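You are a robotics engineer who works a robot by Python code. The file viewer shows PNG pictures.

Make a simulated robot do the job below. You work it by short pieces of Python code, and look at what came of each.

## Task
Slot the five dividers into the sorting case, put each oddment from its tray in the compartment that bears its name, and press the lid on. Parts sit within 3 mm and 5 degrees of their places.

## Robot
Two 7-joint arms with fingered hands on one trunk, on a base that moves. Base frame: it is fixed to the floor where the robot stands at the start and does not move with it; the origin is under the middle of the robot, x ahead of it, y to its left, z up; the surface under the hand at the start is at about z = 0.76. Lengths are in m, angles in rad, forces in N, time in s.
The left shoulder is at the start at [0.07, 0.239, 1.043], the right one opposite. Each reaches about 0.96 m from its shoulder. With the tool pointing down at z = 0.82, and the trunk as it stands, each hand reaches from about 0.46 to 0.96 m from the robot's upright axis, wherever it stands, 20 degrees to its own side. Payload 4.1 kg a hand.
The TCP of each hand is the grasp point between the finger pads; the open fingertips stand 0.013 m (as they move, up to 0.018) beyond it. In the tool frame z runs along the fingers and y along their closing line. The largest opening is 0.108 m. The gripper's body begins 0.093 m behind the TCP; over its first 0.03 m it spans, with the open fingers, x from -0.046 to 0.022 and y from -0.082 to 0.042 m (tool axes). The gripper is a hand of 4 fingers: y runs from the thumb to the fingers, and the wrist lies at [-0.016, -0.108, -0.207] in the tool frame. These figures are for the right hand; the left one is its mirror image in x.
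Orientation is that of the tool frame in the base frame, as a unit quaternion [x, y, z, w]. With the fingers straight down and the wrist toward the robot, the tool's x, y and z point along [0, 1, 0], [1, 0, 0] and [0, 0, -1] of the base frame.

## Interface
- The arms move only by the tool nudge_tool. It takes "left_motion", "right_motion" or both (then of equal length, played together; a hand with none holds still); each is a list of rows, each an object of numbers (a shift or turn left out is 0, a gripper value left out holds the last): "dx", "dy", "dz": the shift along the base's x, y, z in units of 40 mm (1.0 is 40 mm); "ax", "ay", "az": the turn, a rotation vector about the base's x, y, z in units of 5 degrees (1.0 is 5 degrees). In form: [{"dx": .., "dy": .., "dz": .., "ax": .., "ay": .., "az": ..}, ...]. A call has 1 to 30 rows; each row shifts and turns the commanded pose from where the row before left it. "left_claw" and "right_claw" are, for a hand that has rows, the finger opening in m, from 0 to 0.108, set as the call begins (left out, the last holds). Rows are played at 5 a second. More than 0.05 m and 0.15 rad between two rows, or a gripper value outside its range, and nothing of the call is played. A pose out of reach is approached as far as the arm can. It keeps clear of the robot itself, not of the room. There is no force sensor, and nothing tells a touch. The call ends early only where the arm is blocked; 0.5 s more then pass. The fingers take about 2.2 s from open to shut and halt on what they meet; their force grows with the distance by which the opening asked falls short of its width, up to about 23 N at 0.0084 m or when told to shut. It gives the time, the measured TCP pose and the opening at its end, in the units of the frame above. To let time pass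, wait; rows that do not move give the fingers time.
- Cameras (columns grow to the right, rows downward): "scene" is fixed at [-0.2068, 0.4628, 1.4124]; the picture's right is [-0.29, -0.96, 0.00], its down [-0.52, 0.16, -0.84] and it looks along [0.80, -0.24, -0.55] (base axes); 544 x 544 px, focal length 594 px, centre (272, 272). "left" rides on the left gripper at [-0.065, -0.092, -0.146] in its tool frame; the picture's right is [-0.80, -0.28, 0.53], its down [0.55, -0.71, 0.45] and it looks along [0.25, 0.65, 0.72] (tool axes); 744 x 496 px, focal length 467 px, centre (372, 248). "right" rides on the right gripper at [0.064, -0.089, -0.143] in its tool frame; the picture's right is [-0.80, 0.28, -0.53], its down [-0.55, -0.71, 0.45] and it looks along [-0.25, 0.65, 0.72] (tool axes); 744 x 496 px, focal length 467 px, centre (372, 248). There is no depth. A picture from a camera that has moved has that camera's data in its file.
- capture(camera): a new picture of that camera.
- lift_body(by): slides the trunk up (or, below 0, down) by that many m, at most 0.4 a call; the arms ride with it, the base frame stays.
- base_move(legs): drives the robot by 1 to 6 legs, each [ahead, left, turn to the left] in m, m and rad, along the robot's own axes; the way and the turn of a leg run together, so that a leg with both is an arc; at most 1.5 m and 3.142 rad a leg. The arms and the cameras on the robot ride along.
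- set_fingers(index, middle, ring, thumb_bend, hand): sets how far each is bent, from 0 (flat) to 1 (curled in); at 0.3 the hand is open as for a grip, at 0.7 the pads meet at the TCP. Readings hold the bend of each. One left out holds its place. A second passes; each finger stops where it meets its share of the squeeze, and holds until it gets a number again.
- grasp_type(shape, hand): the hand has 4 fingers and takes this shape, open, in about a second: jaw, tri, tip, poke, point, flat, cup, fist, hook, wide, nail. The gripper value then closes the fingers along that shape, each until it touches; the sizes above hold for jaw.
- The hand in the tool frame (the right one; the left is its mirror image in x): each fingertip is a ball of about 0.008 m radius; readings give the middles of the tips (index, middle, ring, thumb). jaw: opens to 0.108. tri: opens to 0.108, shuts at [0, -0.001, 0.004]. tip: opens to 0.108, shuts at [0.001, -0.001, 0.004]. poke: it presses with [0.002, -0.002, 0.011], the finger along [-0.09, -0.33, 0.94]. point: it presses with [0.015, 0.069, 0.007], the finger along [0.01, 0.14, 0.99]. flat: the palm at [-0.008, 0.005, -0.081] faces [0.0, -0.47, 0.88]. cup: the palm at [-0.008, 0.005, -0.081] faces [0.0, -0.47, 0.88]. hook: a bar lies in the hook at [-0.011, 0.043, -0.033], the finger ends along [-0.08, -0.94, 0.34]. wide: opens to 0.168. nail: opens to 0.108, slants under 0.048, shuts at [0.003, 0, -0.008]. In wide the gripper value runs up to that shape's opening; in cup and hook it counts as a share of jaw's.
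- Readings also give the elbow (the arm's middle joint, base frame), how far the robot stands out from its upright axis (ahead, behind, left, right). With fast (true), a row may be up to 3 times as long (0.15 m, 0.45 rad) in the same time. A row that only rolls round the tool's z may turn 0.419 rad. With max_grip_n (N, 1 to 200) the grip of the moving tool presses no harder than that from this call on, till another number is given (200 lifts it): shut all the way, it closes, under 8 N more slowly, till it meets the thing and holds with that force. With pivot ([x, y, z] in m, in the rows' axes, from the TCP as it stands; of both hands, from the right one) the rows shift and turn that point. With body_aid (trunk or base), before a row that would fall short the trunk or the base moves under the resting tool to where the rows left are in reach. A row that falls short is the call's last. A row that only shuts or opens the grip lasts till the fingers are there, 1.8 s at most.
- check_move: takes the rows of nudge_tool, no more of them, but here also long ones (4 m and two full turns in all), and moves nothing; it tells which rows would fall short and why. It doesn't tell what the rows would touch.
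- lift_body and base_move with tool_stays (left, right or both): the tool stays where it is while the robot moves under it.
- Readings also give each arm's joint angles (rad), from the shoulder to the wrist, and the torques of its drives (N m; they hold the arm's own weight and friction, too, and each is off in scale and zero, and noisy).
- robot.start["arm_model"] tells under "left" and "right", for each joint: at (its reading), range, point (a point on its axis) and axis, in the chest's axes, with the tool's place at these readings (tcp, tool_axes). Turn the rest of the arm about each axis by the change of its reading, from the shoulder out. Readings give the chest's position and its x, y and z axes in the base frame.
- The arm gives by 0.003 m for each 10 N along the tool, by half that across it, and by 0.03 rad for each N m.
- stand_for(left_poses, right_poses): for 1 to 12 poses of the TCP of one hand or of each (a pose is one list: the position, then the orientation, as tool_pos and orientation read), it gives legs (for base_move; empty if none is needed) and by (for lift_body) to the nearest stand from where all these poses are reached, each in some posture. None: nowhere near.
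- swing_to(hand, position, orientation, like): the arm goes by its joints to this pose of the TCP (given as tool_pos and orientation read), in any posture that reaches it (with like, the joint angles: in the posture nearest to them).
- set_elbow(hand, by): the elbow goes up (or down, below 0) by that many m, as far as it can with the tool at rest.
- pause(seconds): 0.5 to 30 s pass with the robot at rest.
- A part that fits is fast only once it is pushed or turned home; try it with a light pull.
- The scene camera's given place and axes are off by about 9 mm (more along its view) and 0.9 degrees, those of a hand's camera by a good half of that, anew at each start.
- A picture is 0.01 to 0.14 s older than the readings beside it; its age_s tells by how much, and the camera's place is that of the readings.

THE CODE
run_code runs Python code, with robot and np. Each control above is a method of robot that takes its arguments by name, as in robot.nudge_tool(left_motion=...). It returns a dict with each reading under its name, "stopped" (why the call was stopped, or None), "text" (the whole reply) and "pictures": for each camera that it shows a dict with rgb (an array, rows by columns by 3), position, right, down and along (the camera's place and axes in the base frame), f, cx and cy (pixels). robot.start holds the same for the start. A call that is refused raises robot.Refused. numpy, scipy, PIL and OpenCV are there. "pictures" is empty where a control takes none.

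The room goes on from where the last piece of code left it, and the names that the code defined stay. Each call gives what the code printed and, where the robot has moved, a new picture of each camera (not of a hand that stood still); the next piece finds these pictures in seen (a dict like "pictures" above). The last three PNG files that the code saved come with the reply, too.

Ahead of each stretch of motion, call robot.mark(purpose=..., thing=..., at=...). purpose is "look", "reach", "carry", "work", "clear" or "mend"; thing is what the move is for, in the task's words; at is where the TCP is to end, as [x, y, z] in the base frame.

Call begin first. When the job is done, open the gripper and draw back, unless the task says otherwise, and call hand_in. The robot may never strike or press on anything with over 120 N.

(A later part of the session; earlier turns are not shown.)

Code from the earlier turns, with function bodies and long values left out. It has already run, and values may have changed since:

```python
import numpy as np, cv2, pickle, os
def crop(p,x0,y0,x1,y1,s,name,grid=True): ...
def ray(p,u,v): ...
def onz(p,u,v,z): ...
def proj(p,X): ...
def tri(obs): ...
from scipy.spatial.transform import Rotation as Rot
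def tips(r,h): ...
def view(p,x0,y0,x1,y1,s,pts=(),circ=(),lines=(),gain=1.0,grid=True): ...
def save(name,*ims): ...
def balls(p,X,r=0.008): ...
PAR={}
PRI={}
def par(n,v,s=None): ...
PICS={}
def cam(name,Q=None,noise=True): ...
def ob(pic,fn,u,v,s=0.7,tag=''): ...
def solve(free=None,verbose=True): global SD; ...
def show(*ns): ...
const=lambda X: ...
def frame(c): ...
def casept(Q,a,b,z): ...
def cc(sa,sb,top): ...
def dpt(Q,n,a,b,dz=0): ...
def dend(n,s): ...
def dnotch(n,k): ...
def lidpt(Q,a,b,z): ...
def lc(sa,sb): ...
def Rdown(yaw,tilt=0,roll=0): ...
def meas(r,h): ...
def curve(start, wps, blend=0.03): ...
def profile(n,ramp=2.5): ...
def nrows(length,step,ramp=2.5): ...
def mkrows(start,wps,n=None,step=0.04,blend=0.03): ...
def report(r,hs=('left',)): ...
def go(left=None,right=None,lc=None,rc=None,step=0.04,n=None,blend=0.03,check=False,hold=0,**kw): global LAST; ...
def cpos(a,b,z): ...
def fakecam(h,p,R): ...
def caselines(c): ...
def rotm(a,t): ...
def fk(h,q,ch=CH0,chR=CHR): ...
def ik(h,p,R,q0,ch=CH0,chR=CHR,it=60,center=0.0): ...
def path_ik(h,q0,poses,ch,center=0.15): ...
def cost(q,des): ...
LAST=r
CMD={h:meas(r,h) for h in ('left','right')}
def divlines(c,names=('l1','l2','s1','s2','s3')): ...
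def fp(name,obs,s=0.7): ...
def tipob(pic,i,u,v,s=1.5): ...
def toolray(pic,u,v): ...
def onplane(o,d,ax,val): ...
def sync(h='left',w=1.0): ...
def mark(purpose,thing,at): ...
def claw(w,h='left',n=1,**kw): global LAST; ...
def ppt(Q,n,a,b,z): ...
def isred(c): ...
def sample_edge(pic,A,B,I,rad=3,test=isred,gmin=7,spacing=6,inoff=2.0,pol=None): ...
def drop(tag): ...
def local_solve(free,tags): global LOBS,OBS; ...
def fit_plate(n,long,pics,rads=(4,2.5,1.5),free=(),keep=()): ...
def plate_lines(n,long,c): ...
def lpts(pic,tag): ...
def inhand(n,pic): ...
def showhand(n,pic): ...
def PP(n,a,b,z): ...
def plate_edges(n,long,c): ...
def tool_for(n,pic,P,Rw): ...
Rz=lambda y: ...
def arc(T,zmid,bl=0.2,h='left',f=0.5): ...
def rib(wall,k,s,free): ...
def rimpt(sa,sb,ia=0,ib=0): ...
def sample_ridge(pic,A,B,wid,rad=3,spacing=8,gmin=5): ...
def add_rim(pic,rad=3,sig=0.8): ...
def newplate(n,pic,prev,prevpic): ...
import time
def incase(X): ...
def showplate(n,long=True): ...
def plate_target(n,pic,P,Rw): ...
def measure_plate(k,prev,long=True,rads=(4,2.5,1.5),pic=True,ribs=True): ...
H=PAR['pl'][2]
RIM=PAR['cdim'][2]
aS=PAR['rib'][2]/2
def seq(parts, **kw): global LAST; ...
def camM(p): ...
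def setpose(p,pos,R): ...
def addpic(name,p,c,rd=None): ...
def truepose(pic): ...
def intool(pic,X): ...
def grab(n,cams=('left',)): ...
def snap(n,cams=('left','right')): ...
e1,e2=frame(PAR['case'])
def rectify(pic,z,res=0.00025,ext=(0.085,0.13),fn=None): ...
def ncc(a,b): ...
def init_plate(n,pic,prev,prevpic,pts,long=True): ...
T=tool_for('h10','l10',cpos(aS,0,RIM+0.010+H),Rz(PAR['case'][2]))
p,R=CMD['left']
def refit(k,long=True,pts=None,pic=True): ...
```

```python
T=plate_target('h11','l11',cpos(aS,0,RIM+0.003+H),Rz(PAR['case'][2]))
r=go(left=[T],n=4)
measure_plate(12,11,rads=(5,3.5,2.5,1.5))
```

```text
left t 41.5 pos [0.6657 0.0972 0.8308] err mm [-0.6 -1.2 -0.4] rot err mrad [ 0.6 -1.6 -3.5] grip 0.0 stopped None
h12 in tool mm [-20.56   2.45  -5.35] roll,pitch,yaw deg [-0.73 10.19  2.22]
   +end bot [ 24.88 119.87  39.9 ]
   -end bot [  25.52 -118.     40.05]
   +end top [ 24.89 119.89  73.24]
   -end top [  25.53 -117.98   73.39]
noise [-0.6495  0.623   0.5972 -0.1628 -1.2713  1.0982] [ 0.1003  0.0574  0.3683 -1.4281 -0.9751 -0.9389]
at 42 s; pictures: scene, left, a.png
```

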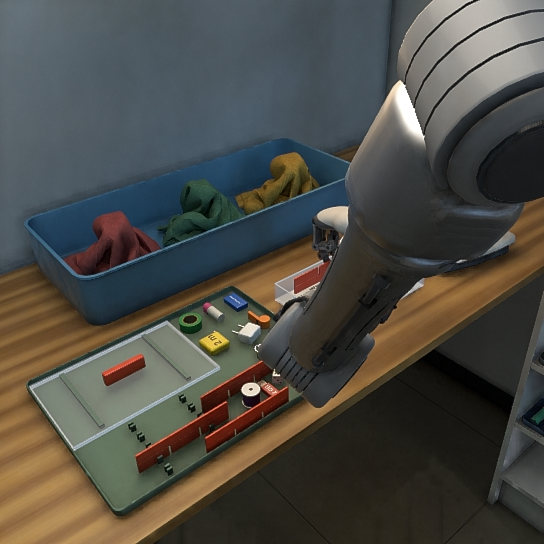

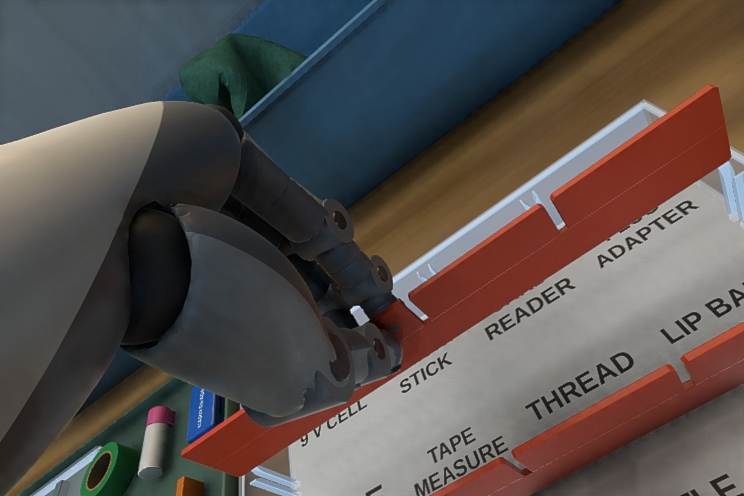

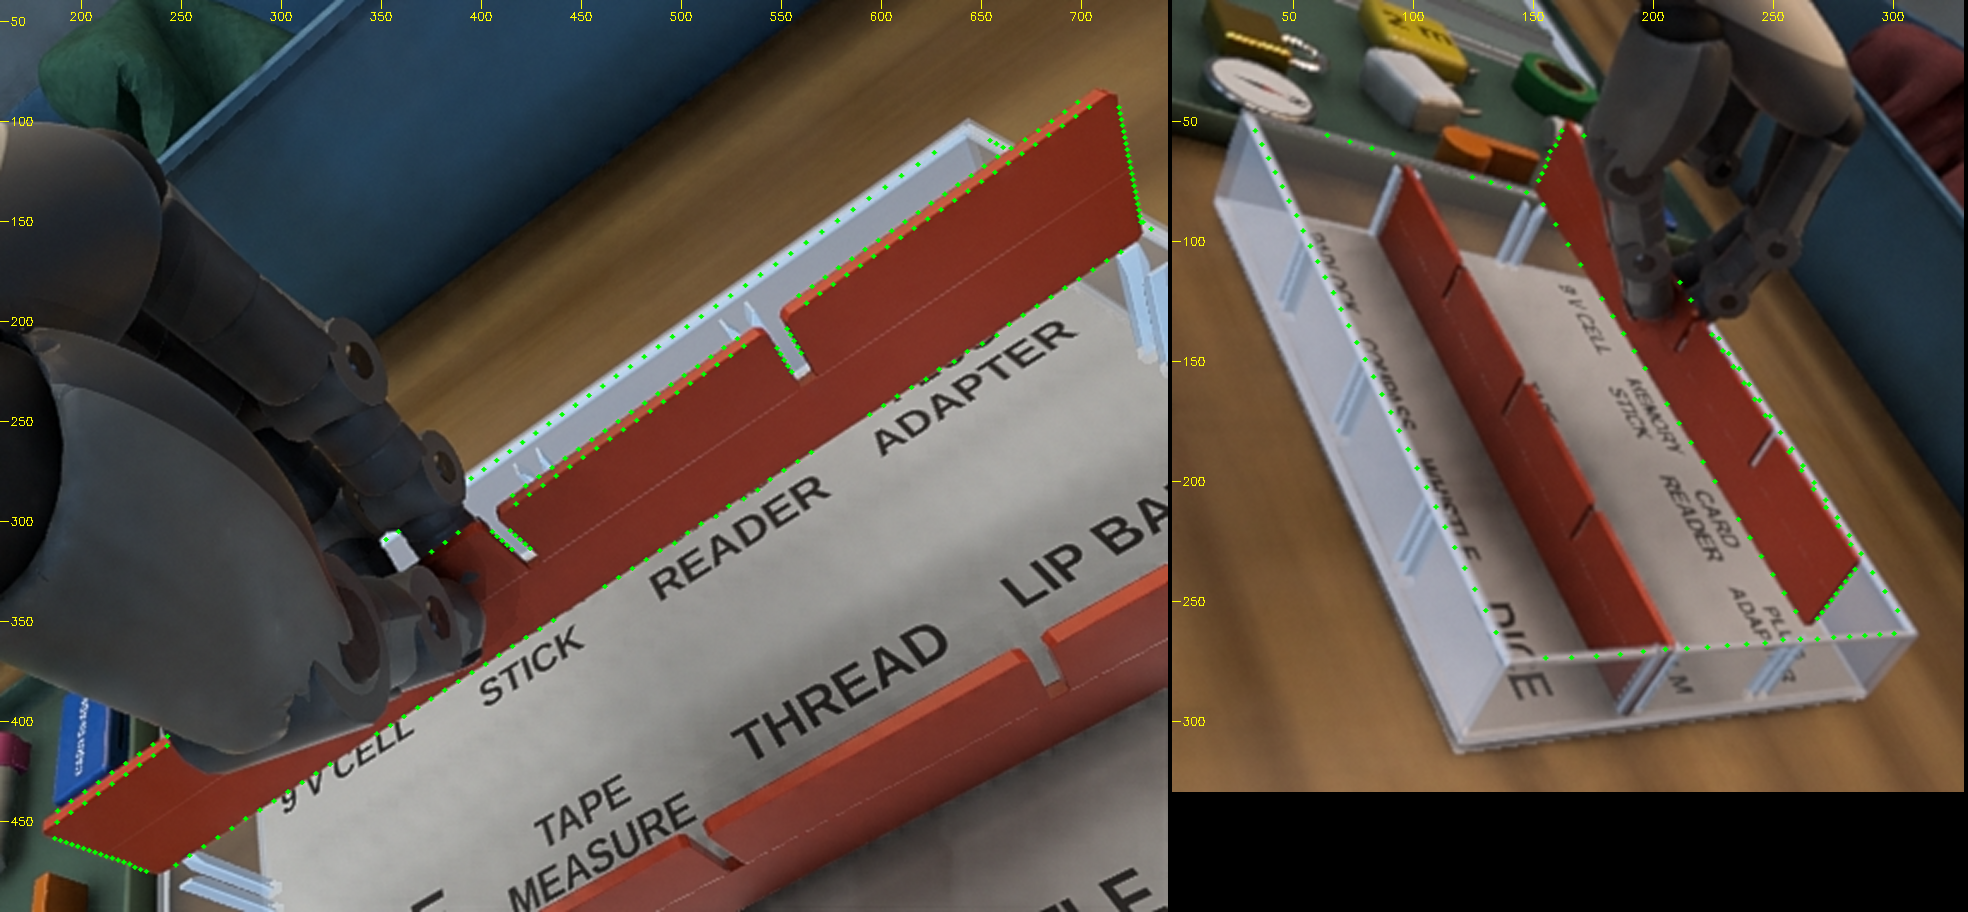

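```python
T=plate_target('h12','l12',cpos(aS,0,RIM+0.0015+H),Rz(PAR['case'][2]+0.001))
r=seq([([T],2),([(T[0]-[0,0,0.010],None)],4)])
measure_plate(13,12)
```

```text
left t 43.2 pos [0.6667 0.0977 0.819 ] err mm [ 0.5  0.3 -1.2] rot err mrad [ 3.8  0.6 -1.4] grip 0.0008 stopped None
[17.27, 2.67, 6.95, 10.39, -0.81, 0.28, 0.49]
h13 in tool mm [-20.26   1.71  -5.35] roll,pitch,yaw deg [-0.48  9.49  2.22]
   +end bot [ 24.98 119.38  29.03]
   -end bot [  25.56 -118.5    27.9 ]
   +end top [ 24.61 119.22  62.37]
   -end top [  25.19 -118.65   61.24]
noise [-0.4517  0.2305  0.0733  0.3567 -1.2412  0.8763] [ 0.3298  0.0886  0.1058 -0.9901 -1.1908 -0.921 ]
at 43 s; pictures: scene, left, a.png
```

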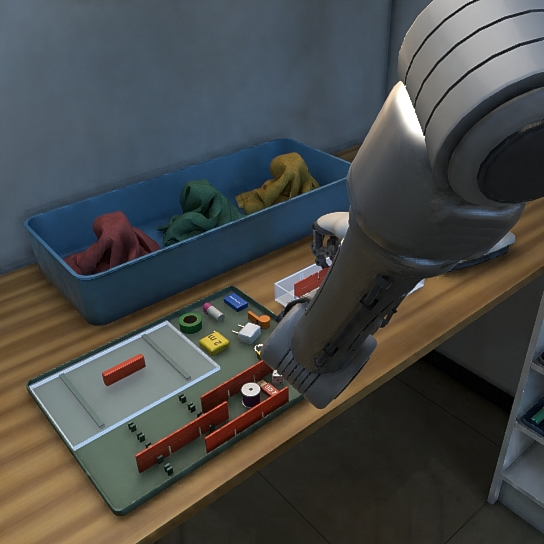

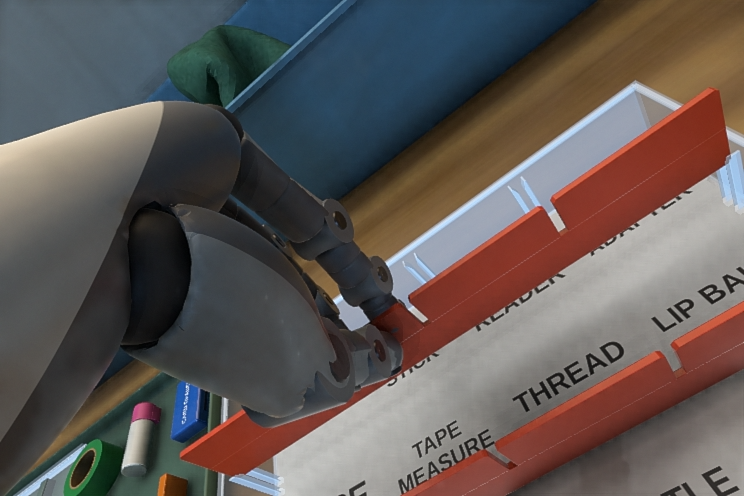

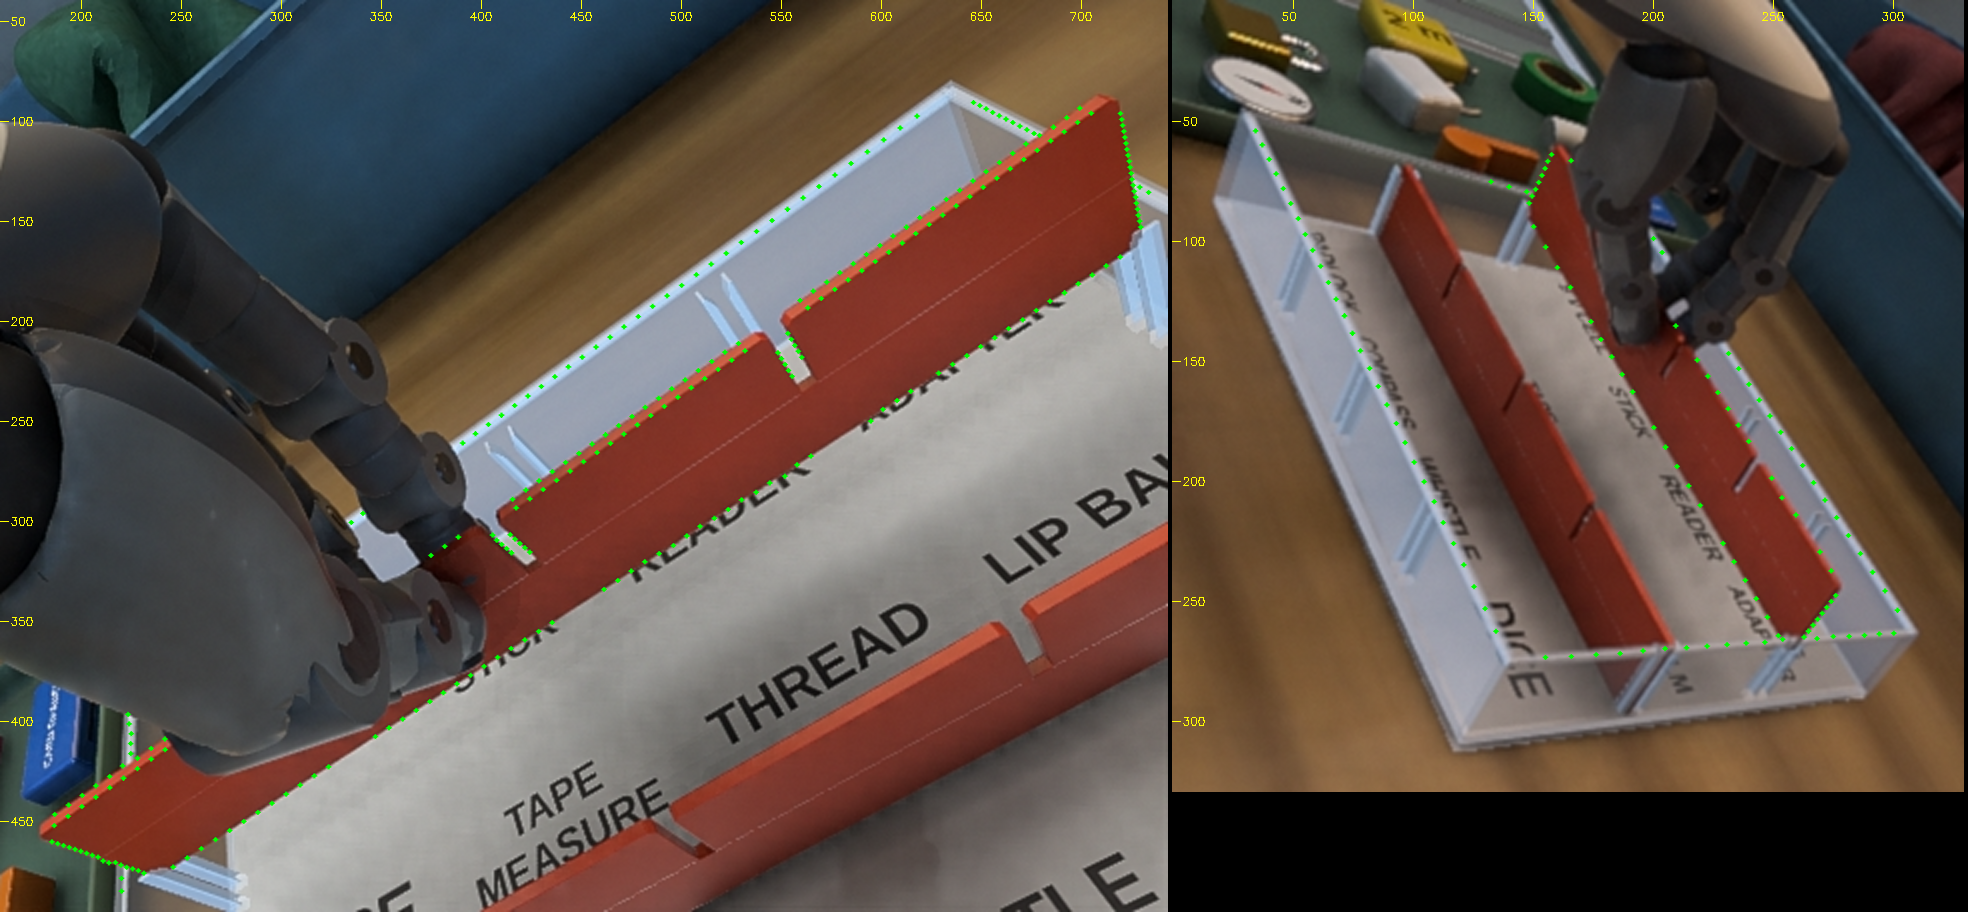

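```python
print(LAST['left_fingertips'])
p,R=CMD['left']
r=seq([([(p-[0,0,0.0275]-0.0003*e2-0.0003*e1,None)],7)])
print(LAST['left_fingertips'])
measure_plate(14,13)
```

```text
[[-0.0099, 0.0048, 0.0045], [0.0152, 0.005, 0.0032], [0.0276, -0.0055, -0.0714], [-0.0016, -0.0065, 0.002]]
left t 45.1 pos [0.6658 0.0981 0.793 ] err mm [-0.3  1.1  0.3] rot err mrad [ 2.3 -1.2  2.8] grip 0.0001 stopped None
[16.88, 1.63, 6.1, 9.06, -0.54, 0.17, 0.38]
[[-0.0111, 0.0052, 0.0042], [0.0112, 0.0047, 0.0027], [0.0276, -0.0055, -0.0714], [-0.0011, -0.0085, 0.0021]]
h14 in tool mm [-20.67   1.35  -5.35] roll,pitch,yaw deg [-0.82  8.67  1.66]
   +end bot [ 26.19 118.75   2.72]
   -end bot [  25.17 -119.13    2.95]
   +end top [ 25.28 118.78  36.05]
   -end top [  24.27 -119.09   36.27]
noise [-0.2816  0.4122  0.4534  1.4912 -1.6161  0.8154] [ 0.3003 -0.1143  0.5684 -0.2897 -1.0373 -2.1367]
at 45 s; pictures: scene, left, a.png
```

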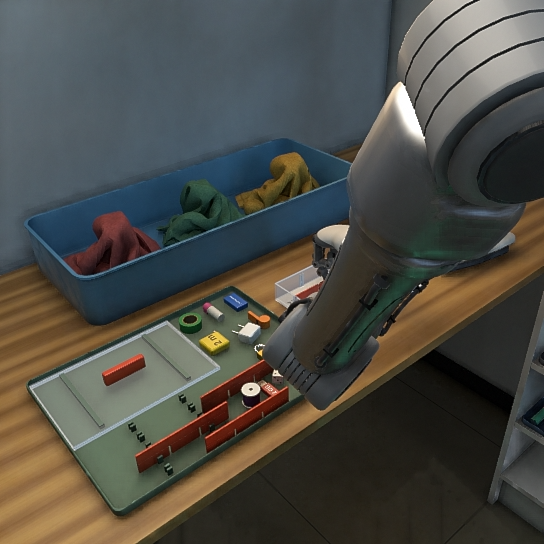

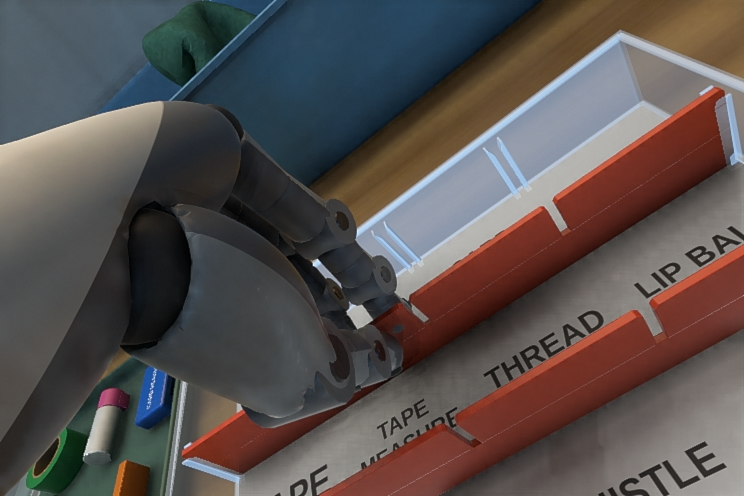

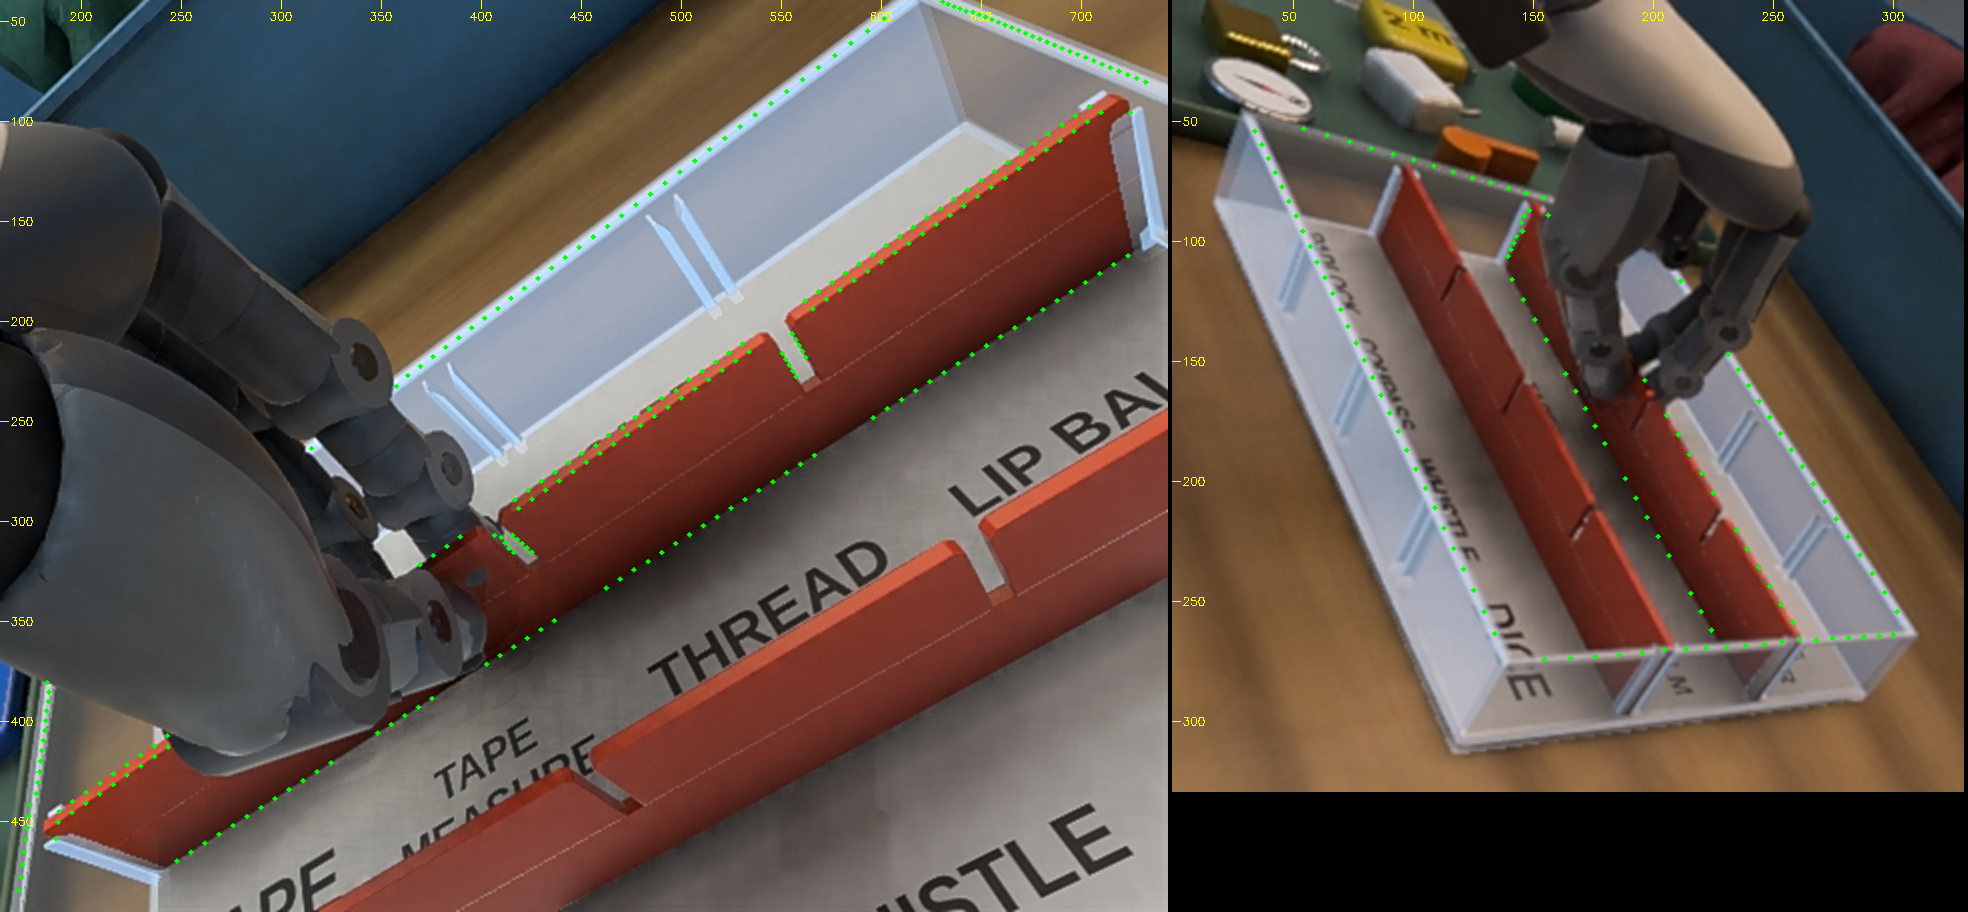

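```python
for k in (13,14): drop('riml%d'%k);drop('rimr%d'%k);drop('h%d'%k)
drop('h9');drop('h10');drop('h8');drop('riml8');drop('rimr8')
PAR['n_l13'][:]=0
fr=[n for n in PAR if n not in('h8','h9','h10','h13','h14','t1') and not(n.startswith('n_') and n[3:] in('8','9','10','13','14','3'))]
t0=time.time(); solve(fr); print(time.time()-t0)
show('scene','left','right','z0','case','cdim','rib','pl','s1','s2','s3')
# tray rectified from the start pictures
def rect_world(pic,z,c0,yaw,ext,res=0.0005):
    a=np.arange(ext[0],-ext[0],-res); b=np.arange(ext[1],-ext[1],-res); B,A=np.meshgrid(b,a)
    e1,e2=frame([0,0,yaw]); X=np.r_[c0[:2],z]+A[...,None]*e1+B[...,None]*e2
    uv=proj(cam(pic),X.reshape(-1,3)).reshape(*A.shape,2).astype(np.float32)
    return cv2.remap(PICS[pic]['rgb'],uv[...,0],uv[...,1],cv2.INTER_CUBIC)
save('a.png',view(cam('s0'),195,325,335,450,10,gain=1.3))
s=cam('s0'); 
for n,u,v,z in [('thread',250.3,388.8,.030),('padlock',268,351,.016),('dice',278,371.5,.018),('stick',268,387,.009),('rim',255,431,.012),('rim',300,403,.012)]:
    X=onz(s,u,v,PAR['z0'][0]+z); e1,e2=frame(PAR['s2']); print(n,X,[(np.array([(X-dpt(PAR,k,0,0))@e1,(X-dpt(PAR,k,0,0))@e2])*1000).round(0) for k in('s1','s3')])
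```

```text
cost 204.33933661402796 2908
10.016148328781128
scene [ 0.0013 -0.0083  0.0014  0.0013 -0.0208  0.0171] +- [0.003  0.0025 0.0017 0.0025 0.003  0.0017]
left [ 0.0022  0.002   0.0037 -0.0034 -0.0051 -0.0005] +- [0.0004 0.0004 0.0008 0.0014 0.0015 0.0011]
right [ 0.0055  0.0067 -0.0146 -0.0055  0.0099 -0.0042] +- [0.0007 0.0006 0.001  0.0015 0.0015 0.001 ]
z0 [0.7628] +- [0.0008]
case [0.6518 0.069  0.403 ] +- [0.0005 0.0005 0.0016]
cdim [0.2457 0.1554 0.0376] +- [0.0005 0.0003 0.0006]
rib [0.0035 0.0597 0.0494 0.0035 0.0031 0.0039] +- [0.0002 0.0002 0.0002 0.0001 0.0001 0.0001]
pl [0.2376 0.149  0.0334 0.0024 0.0597 0.05   0.0034] +- [0.0005 0.002  0.0001 0.     0.0001 0.001  0.    ]
s1 [0.4618 0.3303 0.434 ] +- [0.0012 0.0007 0.0137]
s2 [0.3814 0.4311 0.4048] +- [0.0009 0.0007 0.0104]
s3 [0.3832 0.3381 0.4119] +- [0.0013 0.001  0.0133]
thread [0.4295 0.3227 0.7928] [array([-33.,   6.]), array([ 36., -32.])]
padlock [0.5189 0.2697 0.7788] [array([ 29., -78.]), array([  98., -116.])]
dice [0.4649 0.269  0.7808] [array([-21., -58.]), array([ 48., -96.])]
stick [0.4459 0.2911 0.7718] [array([-30., -30.]), array([ 39., -68.])]
rim [0.3646 0.3338 0.7748] [array([-88.,  41.]), array([-19.,   3.])]
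rim [0.3961 0.2562 0.7748] [array([-90., -42.]), array([-20., -80.])]
at 45 s; pictures: a.png
```

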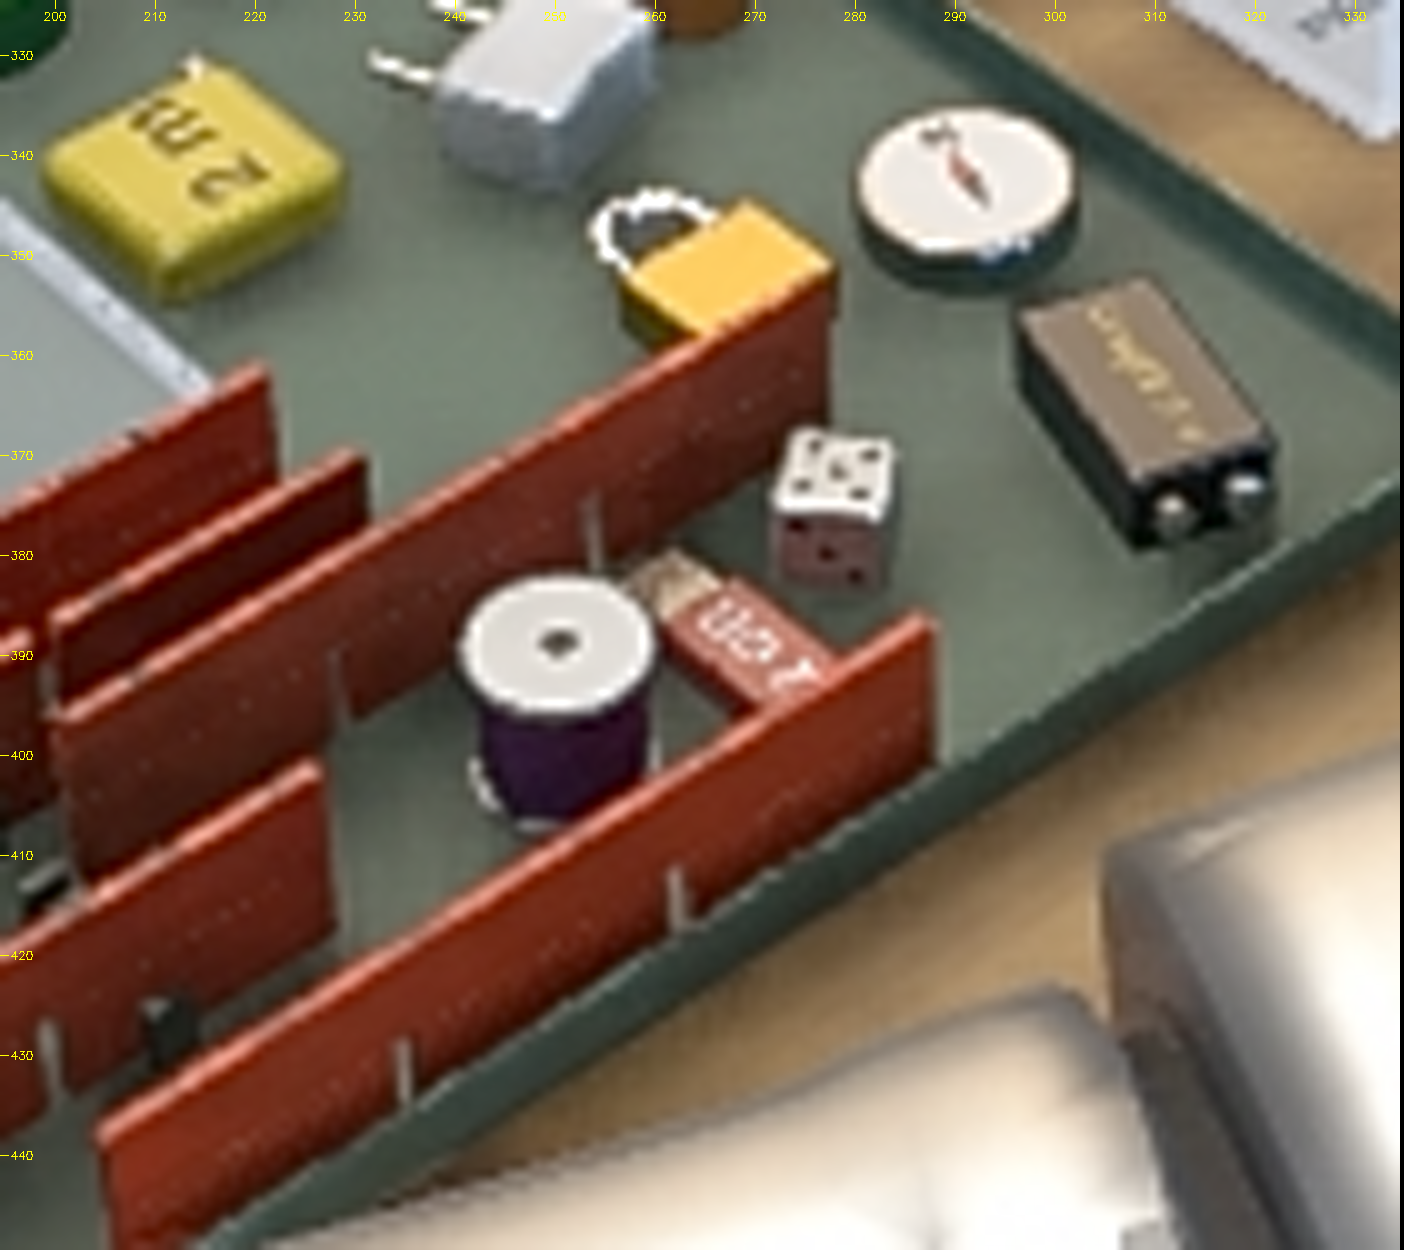

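```python
aS=PAR['rib'][2]/2; H=PAR['pl'][2]; RIM=PAR['cdim'][2]; pB=PAR['rib'][1]
G=dpt(PAR,'s3',0,0); RG=Rdown(PAR['s3'][2]-np.radians(2),-np.radians(2.5))
p,R=CMD['left']
go(left=[(p+[0,0,0.075],None,0.04),(G+[0,0,0.075],RG,0.05),(G,RG,0.001),(G+[0,0,0.075],RG),(cpos(0,pB,0.11),Rdown(PAR['case'][2]-np.pi/2,-0.04)),(cpos(0,pB,0.03),None)],check=True,n=30)
```

```text
30 rows every row is in reach
left fingertips at the last pose, as now bent (base frame): [[0.621, 0.114, 0.789], [0.642, 0.124, 0.79], [0.651, 0.142, 0.863], [0.625, 0.13, 0.79]]
at 45 s; pictures: scene
```

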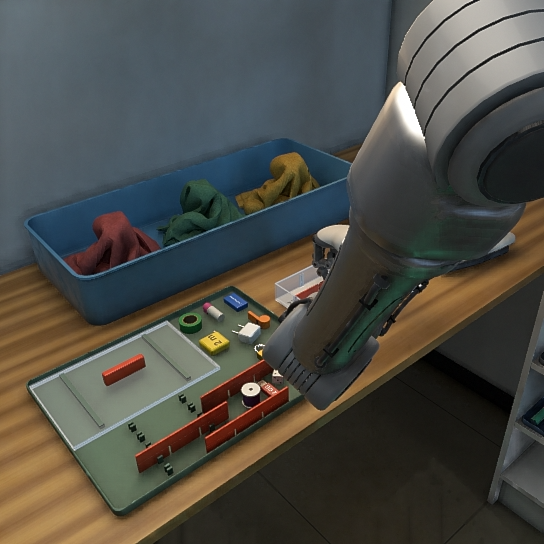

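```python
def release(thing,w,up=0.03):
    p,R=CMD['left']; mark('clear',thing,p+[0,0,up])
    return seq([([(p+[0,0,0.001],None)],1),([(p+[0,0,up],None)],3)],left_claw=w)
release('second long divider',0.013)
mark('reach','first short divider',G)
r=go(left=[(p+[0,0,0.075],None,0.04),(G+[0,0,0.075],RG,0.05),(G+[0,0,0.022],RG)],step=0.04)
print(r['left_fingertips'])
grab(15)
par('h15',np.r_[dpt(PAR,'s3',0,0),0,0,PAR['s3'][2]])
c=cam('l15'); save('a.png',view(c,200,0,744,496,3,lines=plate_lines('h15',False,c)))
```

```text
left t 46.4 pos [0.6667 0.0971 0.8233] err mm [0.6 0.1 0.6] rot err mrad [1.9 1.7 1.2] grip 0.0126 stopped None
[18.02, 1.68, 6.74, 9.63, -0.83, 0.19, 0.52]
left t 50.3 pos [0.3836 0.3389 0.8197] err mm [ 0.4  0.8 -0.3] rot err mrad [ 1.9 -0.7  1.8] grip 0.0129 stopped None
[[-0.0089, 0.0139, 0.0049], [0.0085, 0.0139, 0.0046], [0.028, -0.0067, -0.0602], [-0.0002, -0.0146, 0.0026]]
at 50 s; pictures: scene, left, a.png
```

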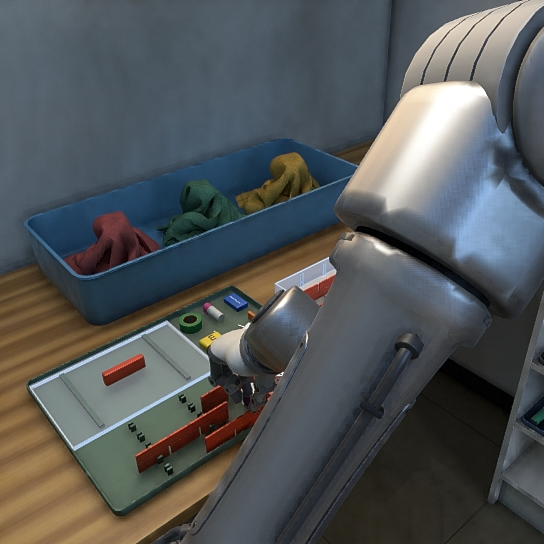

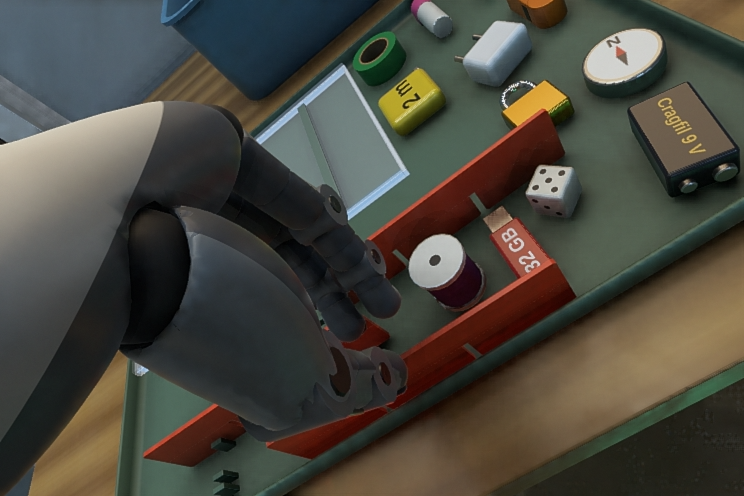

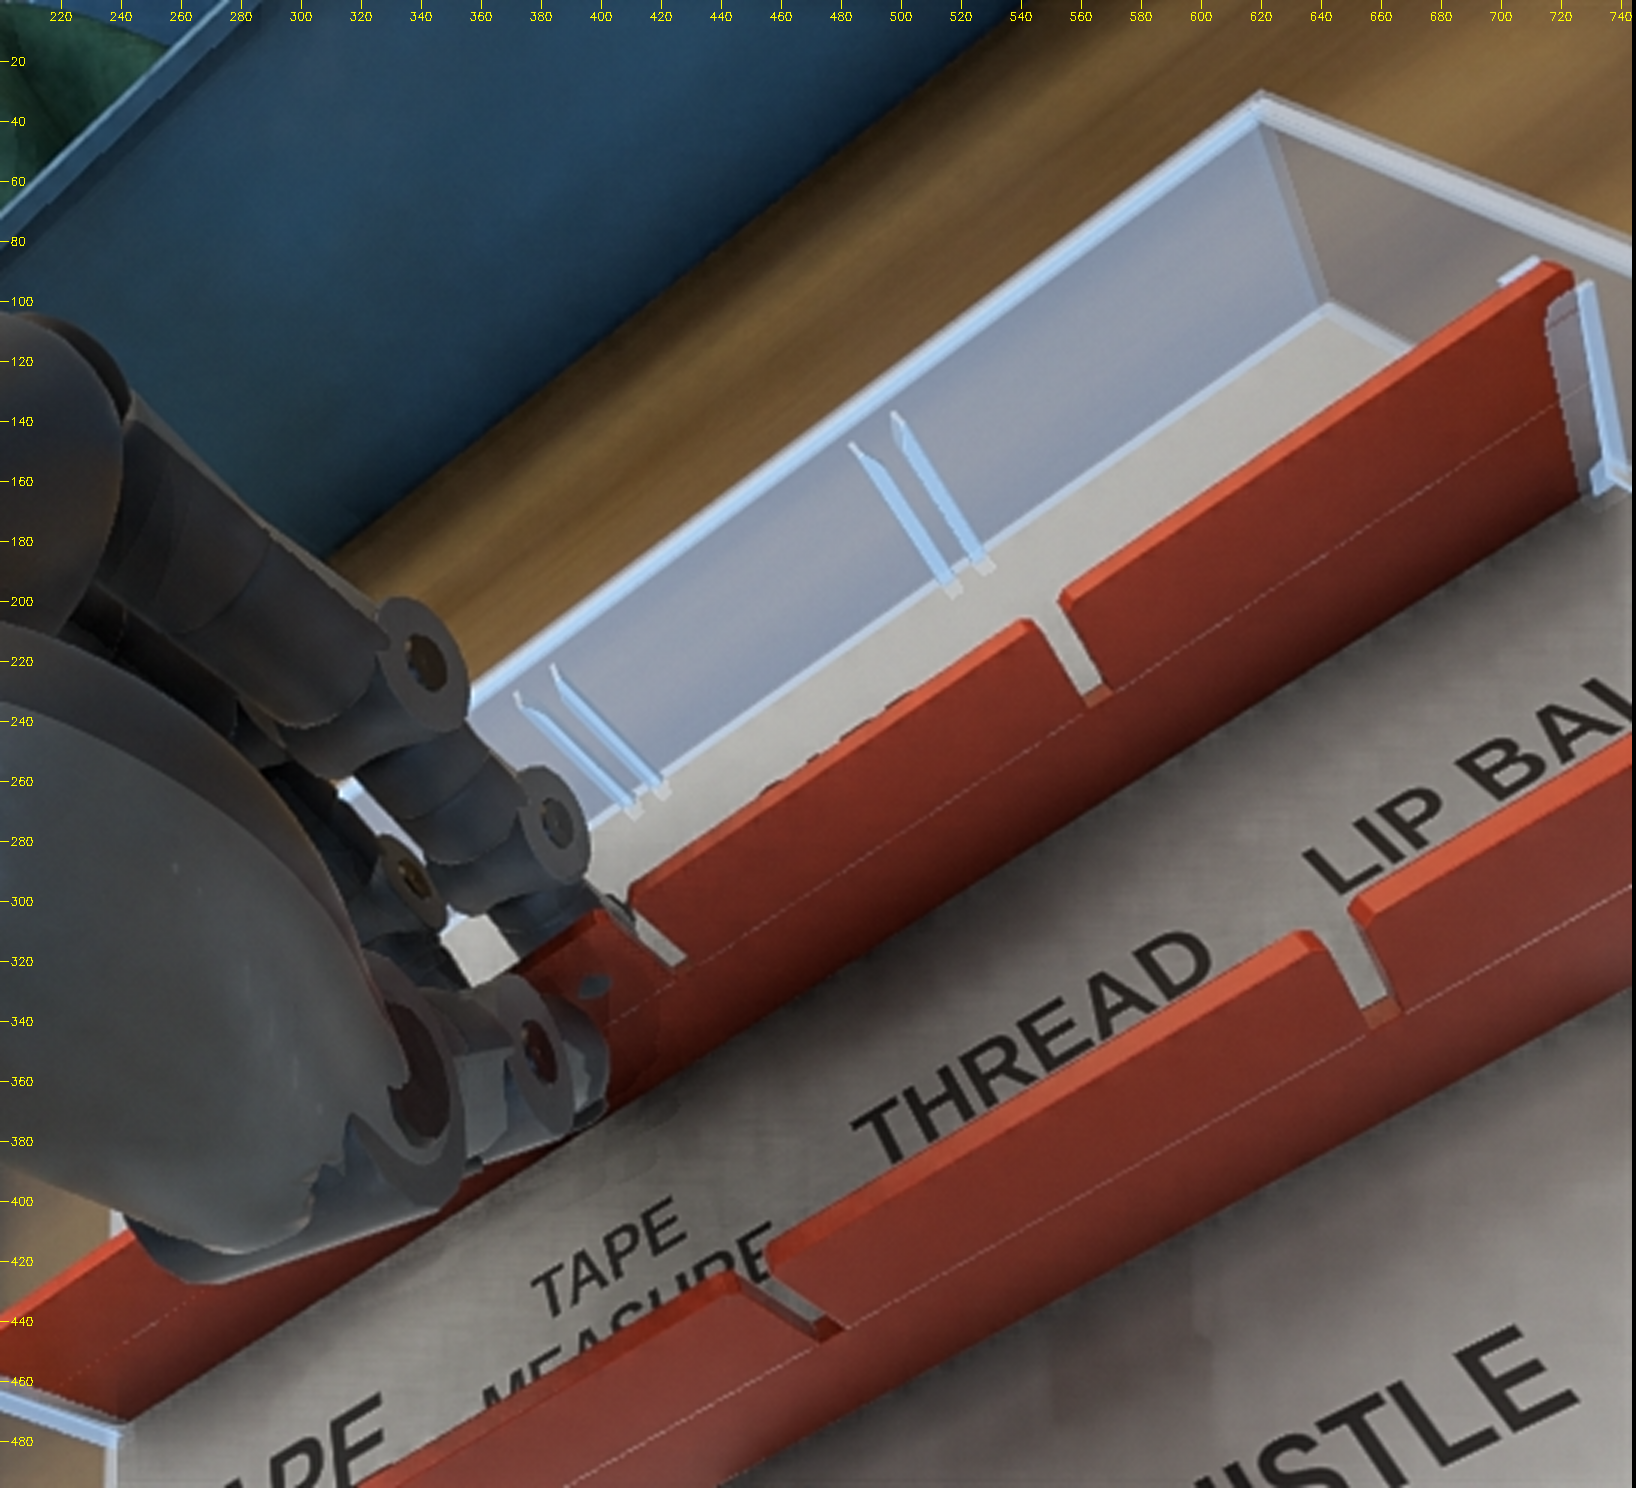

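```python
grab(15)
par('h15',np.r_[dpt(PAR,'s3',0,0),0,0,PAR['s3'][2]])
PRI['pl'][0][:]=PAR['pl']; PRI['pl'][1][:]=[1e-5,.002,1e-5,1e-5,1e-5,.001,1e-5]
fit_plate('h15',False,['l15'],rads=(5,3,2,1.5)); showhand('h15','l15'); print(PAR['h15'])
c=cam('l15'); save('a.png',view(c,250,190,600,480,4,pts=lpts('l15','h15')))
print(tri([(c,434.5,260),(cam('s0'),250.3,388.8)]))
save('b.png',view(c,340,0,744,280,4))
```

```text
h15 in tool mm [ 2.28 -1.6  23.6 ] roll,pitch,yaw deg [-0.26  2.92  1.6 ]
[ 0.3822  0.3398  0.7969 -0.0047  0.0056  0.4059]
(array([0.4281, 0.3228, 0.7937]), [array([-0.4, -0.6]), array([0.1, 0.2])])
at 50 s; pictures: a.png, b.png
```

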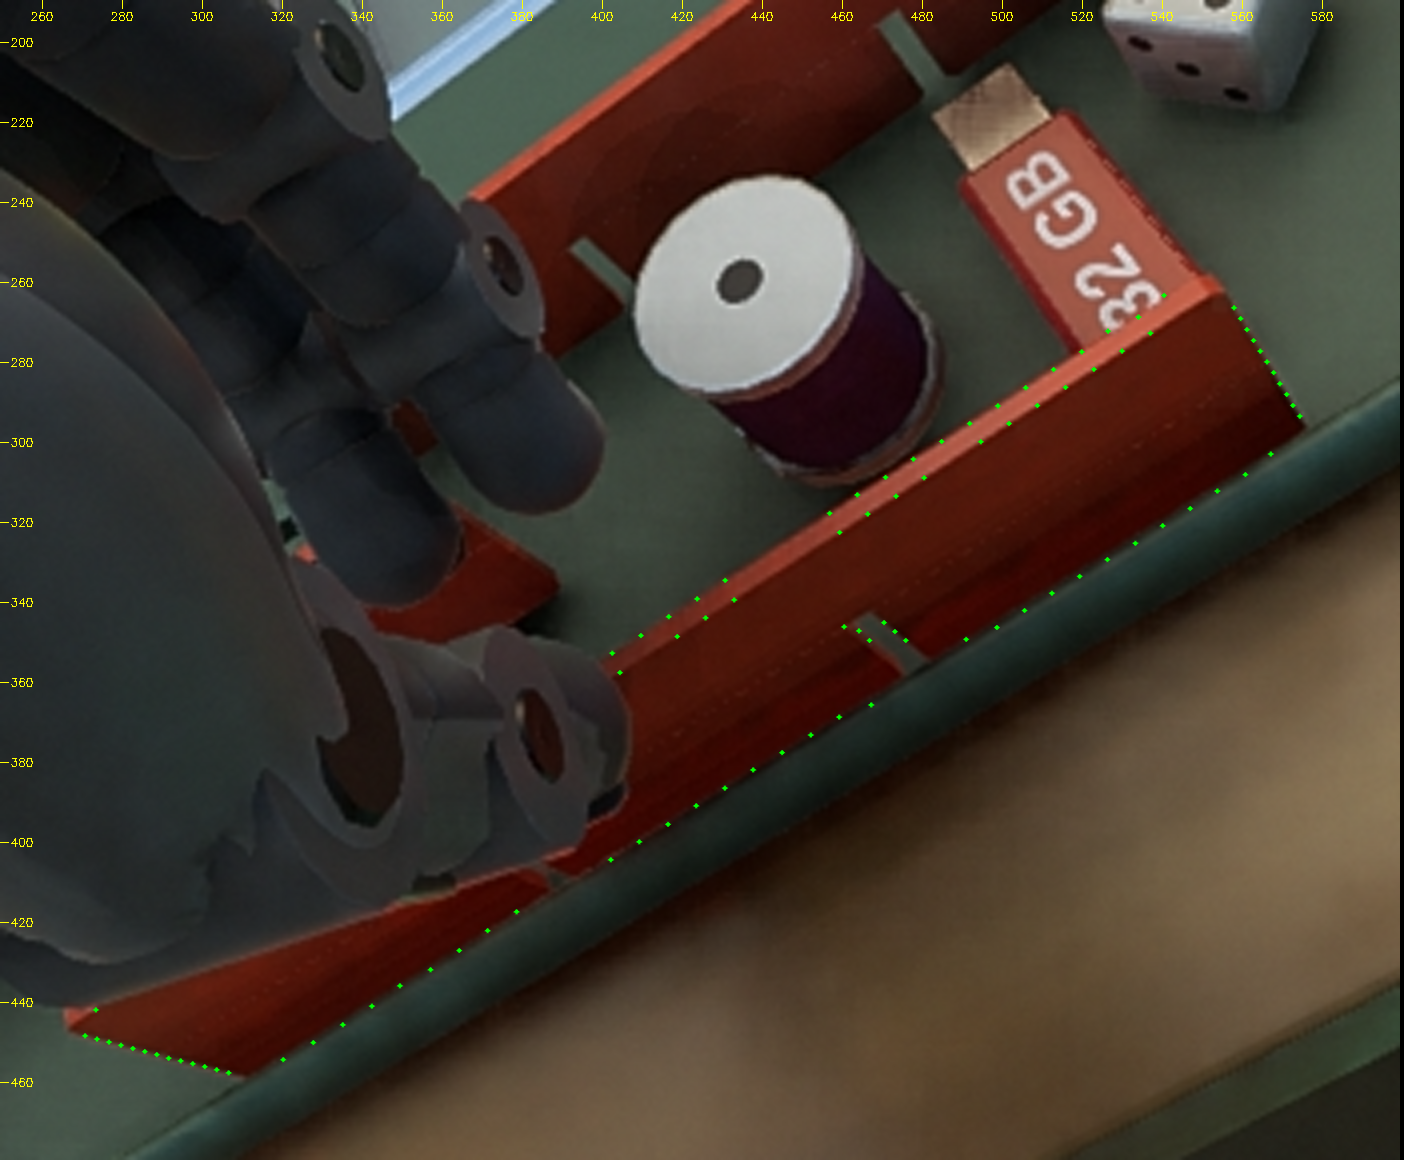

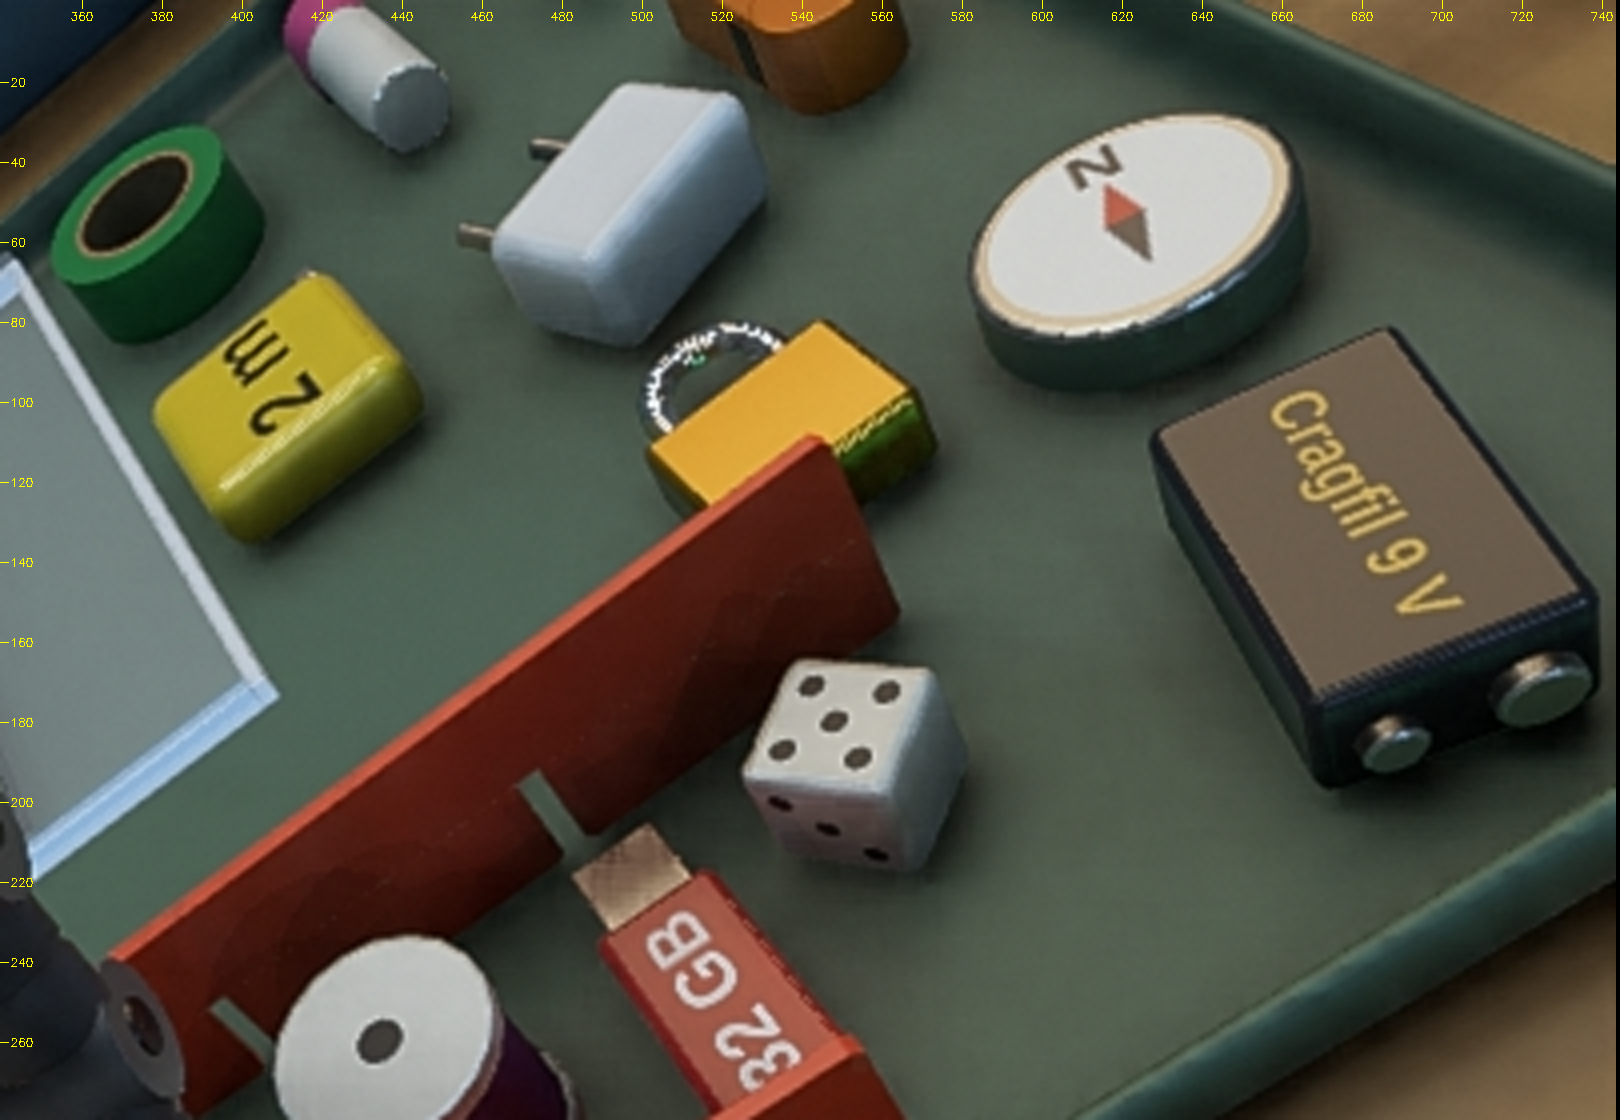

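```python
p,R=CMD['left']; e1,e2=frame(PAR['s3'])
r=seq([([(p-0.0003*e1+0.002*e2+[0,0,-0.026],None)],5)])
r=claw(0.0,max_grip_n=11)
mark('carry','first short divider',cpos(0,pB,0.033))
r=go(left=[(CMD['left'][0]+[0,0,0.07],None)],step=0.022)
print(r['left_fingertips'])
```

```text
left t 51.7 pos [0.3822 0.3399 0.7925] err mm [ 0.1  0.1 -1.5] rot err mrad [ 1.9 -0.6  0.1] grip 0.0129 stopped None
[-1.53, 13.82, 7.15, 10.02, -0.8, 0.37, 0.51]
left t 52.8 pos [0.3821 0.3401 0.7925] err mm [-0.   0.3 -1.5] rot err mrad [ 1.9 -0.6  0.1] grip 0.001 stopped None
[[-0.009, 0.0069, 0.0039], [0.0098, 0.0055, 0.0041], [0.0274, -0.0065, -0.0606], [-0.0009, -0.0078, 0.0028]]
left t 54.5 pos [0.3831 0.34   0.8651] err mm [1.  0.2 1.1] rot err mrad [ 1.9 -0.7  1.8] grip 0.0 stopped None
[[-0.009, 0.0069, 0.0039], [0.0093, 0.0051, 0.0045], [0.0271, -0.0032, -0.0703], [-0.0009, -0.0078, 0.0028]]
at 55 s; pictures: scene, left
```

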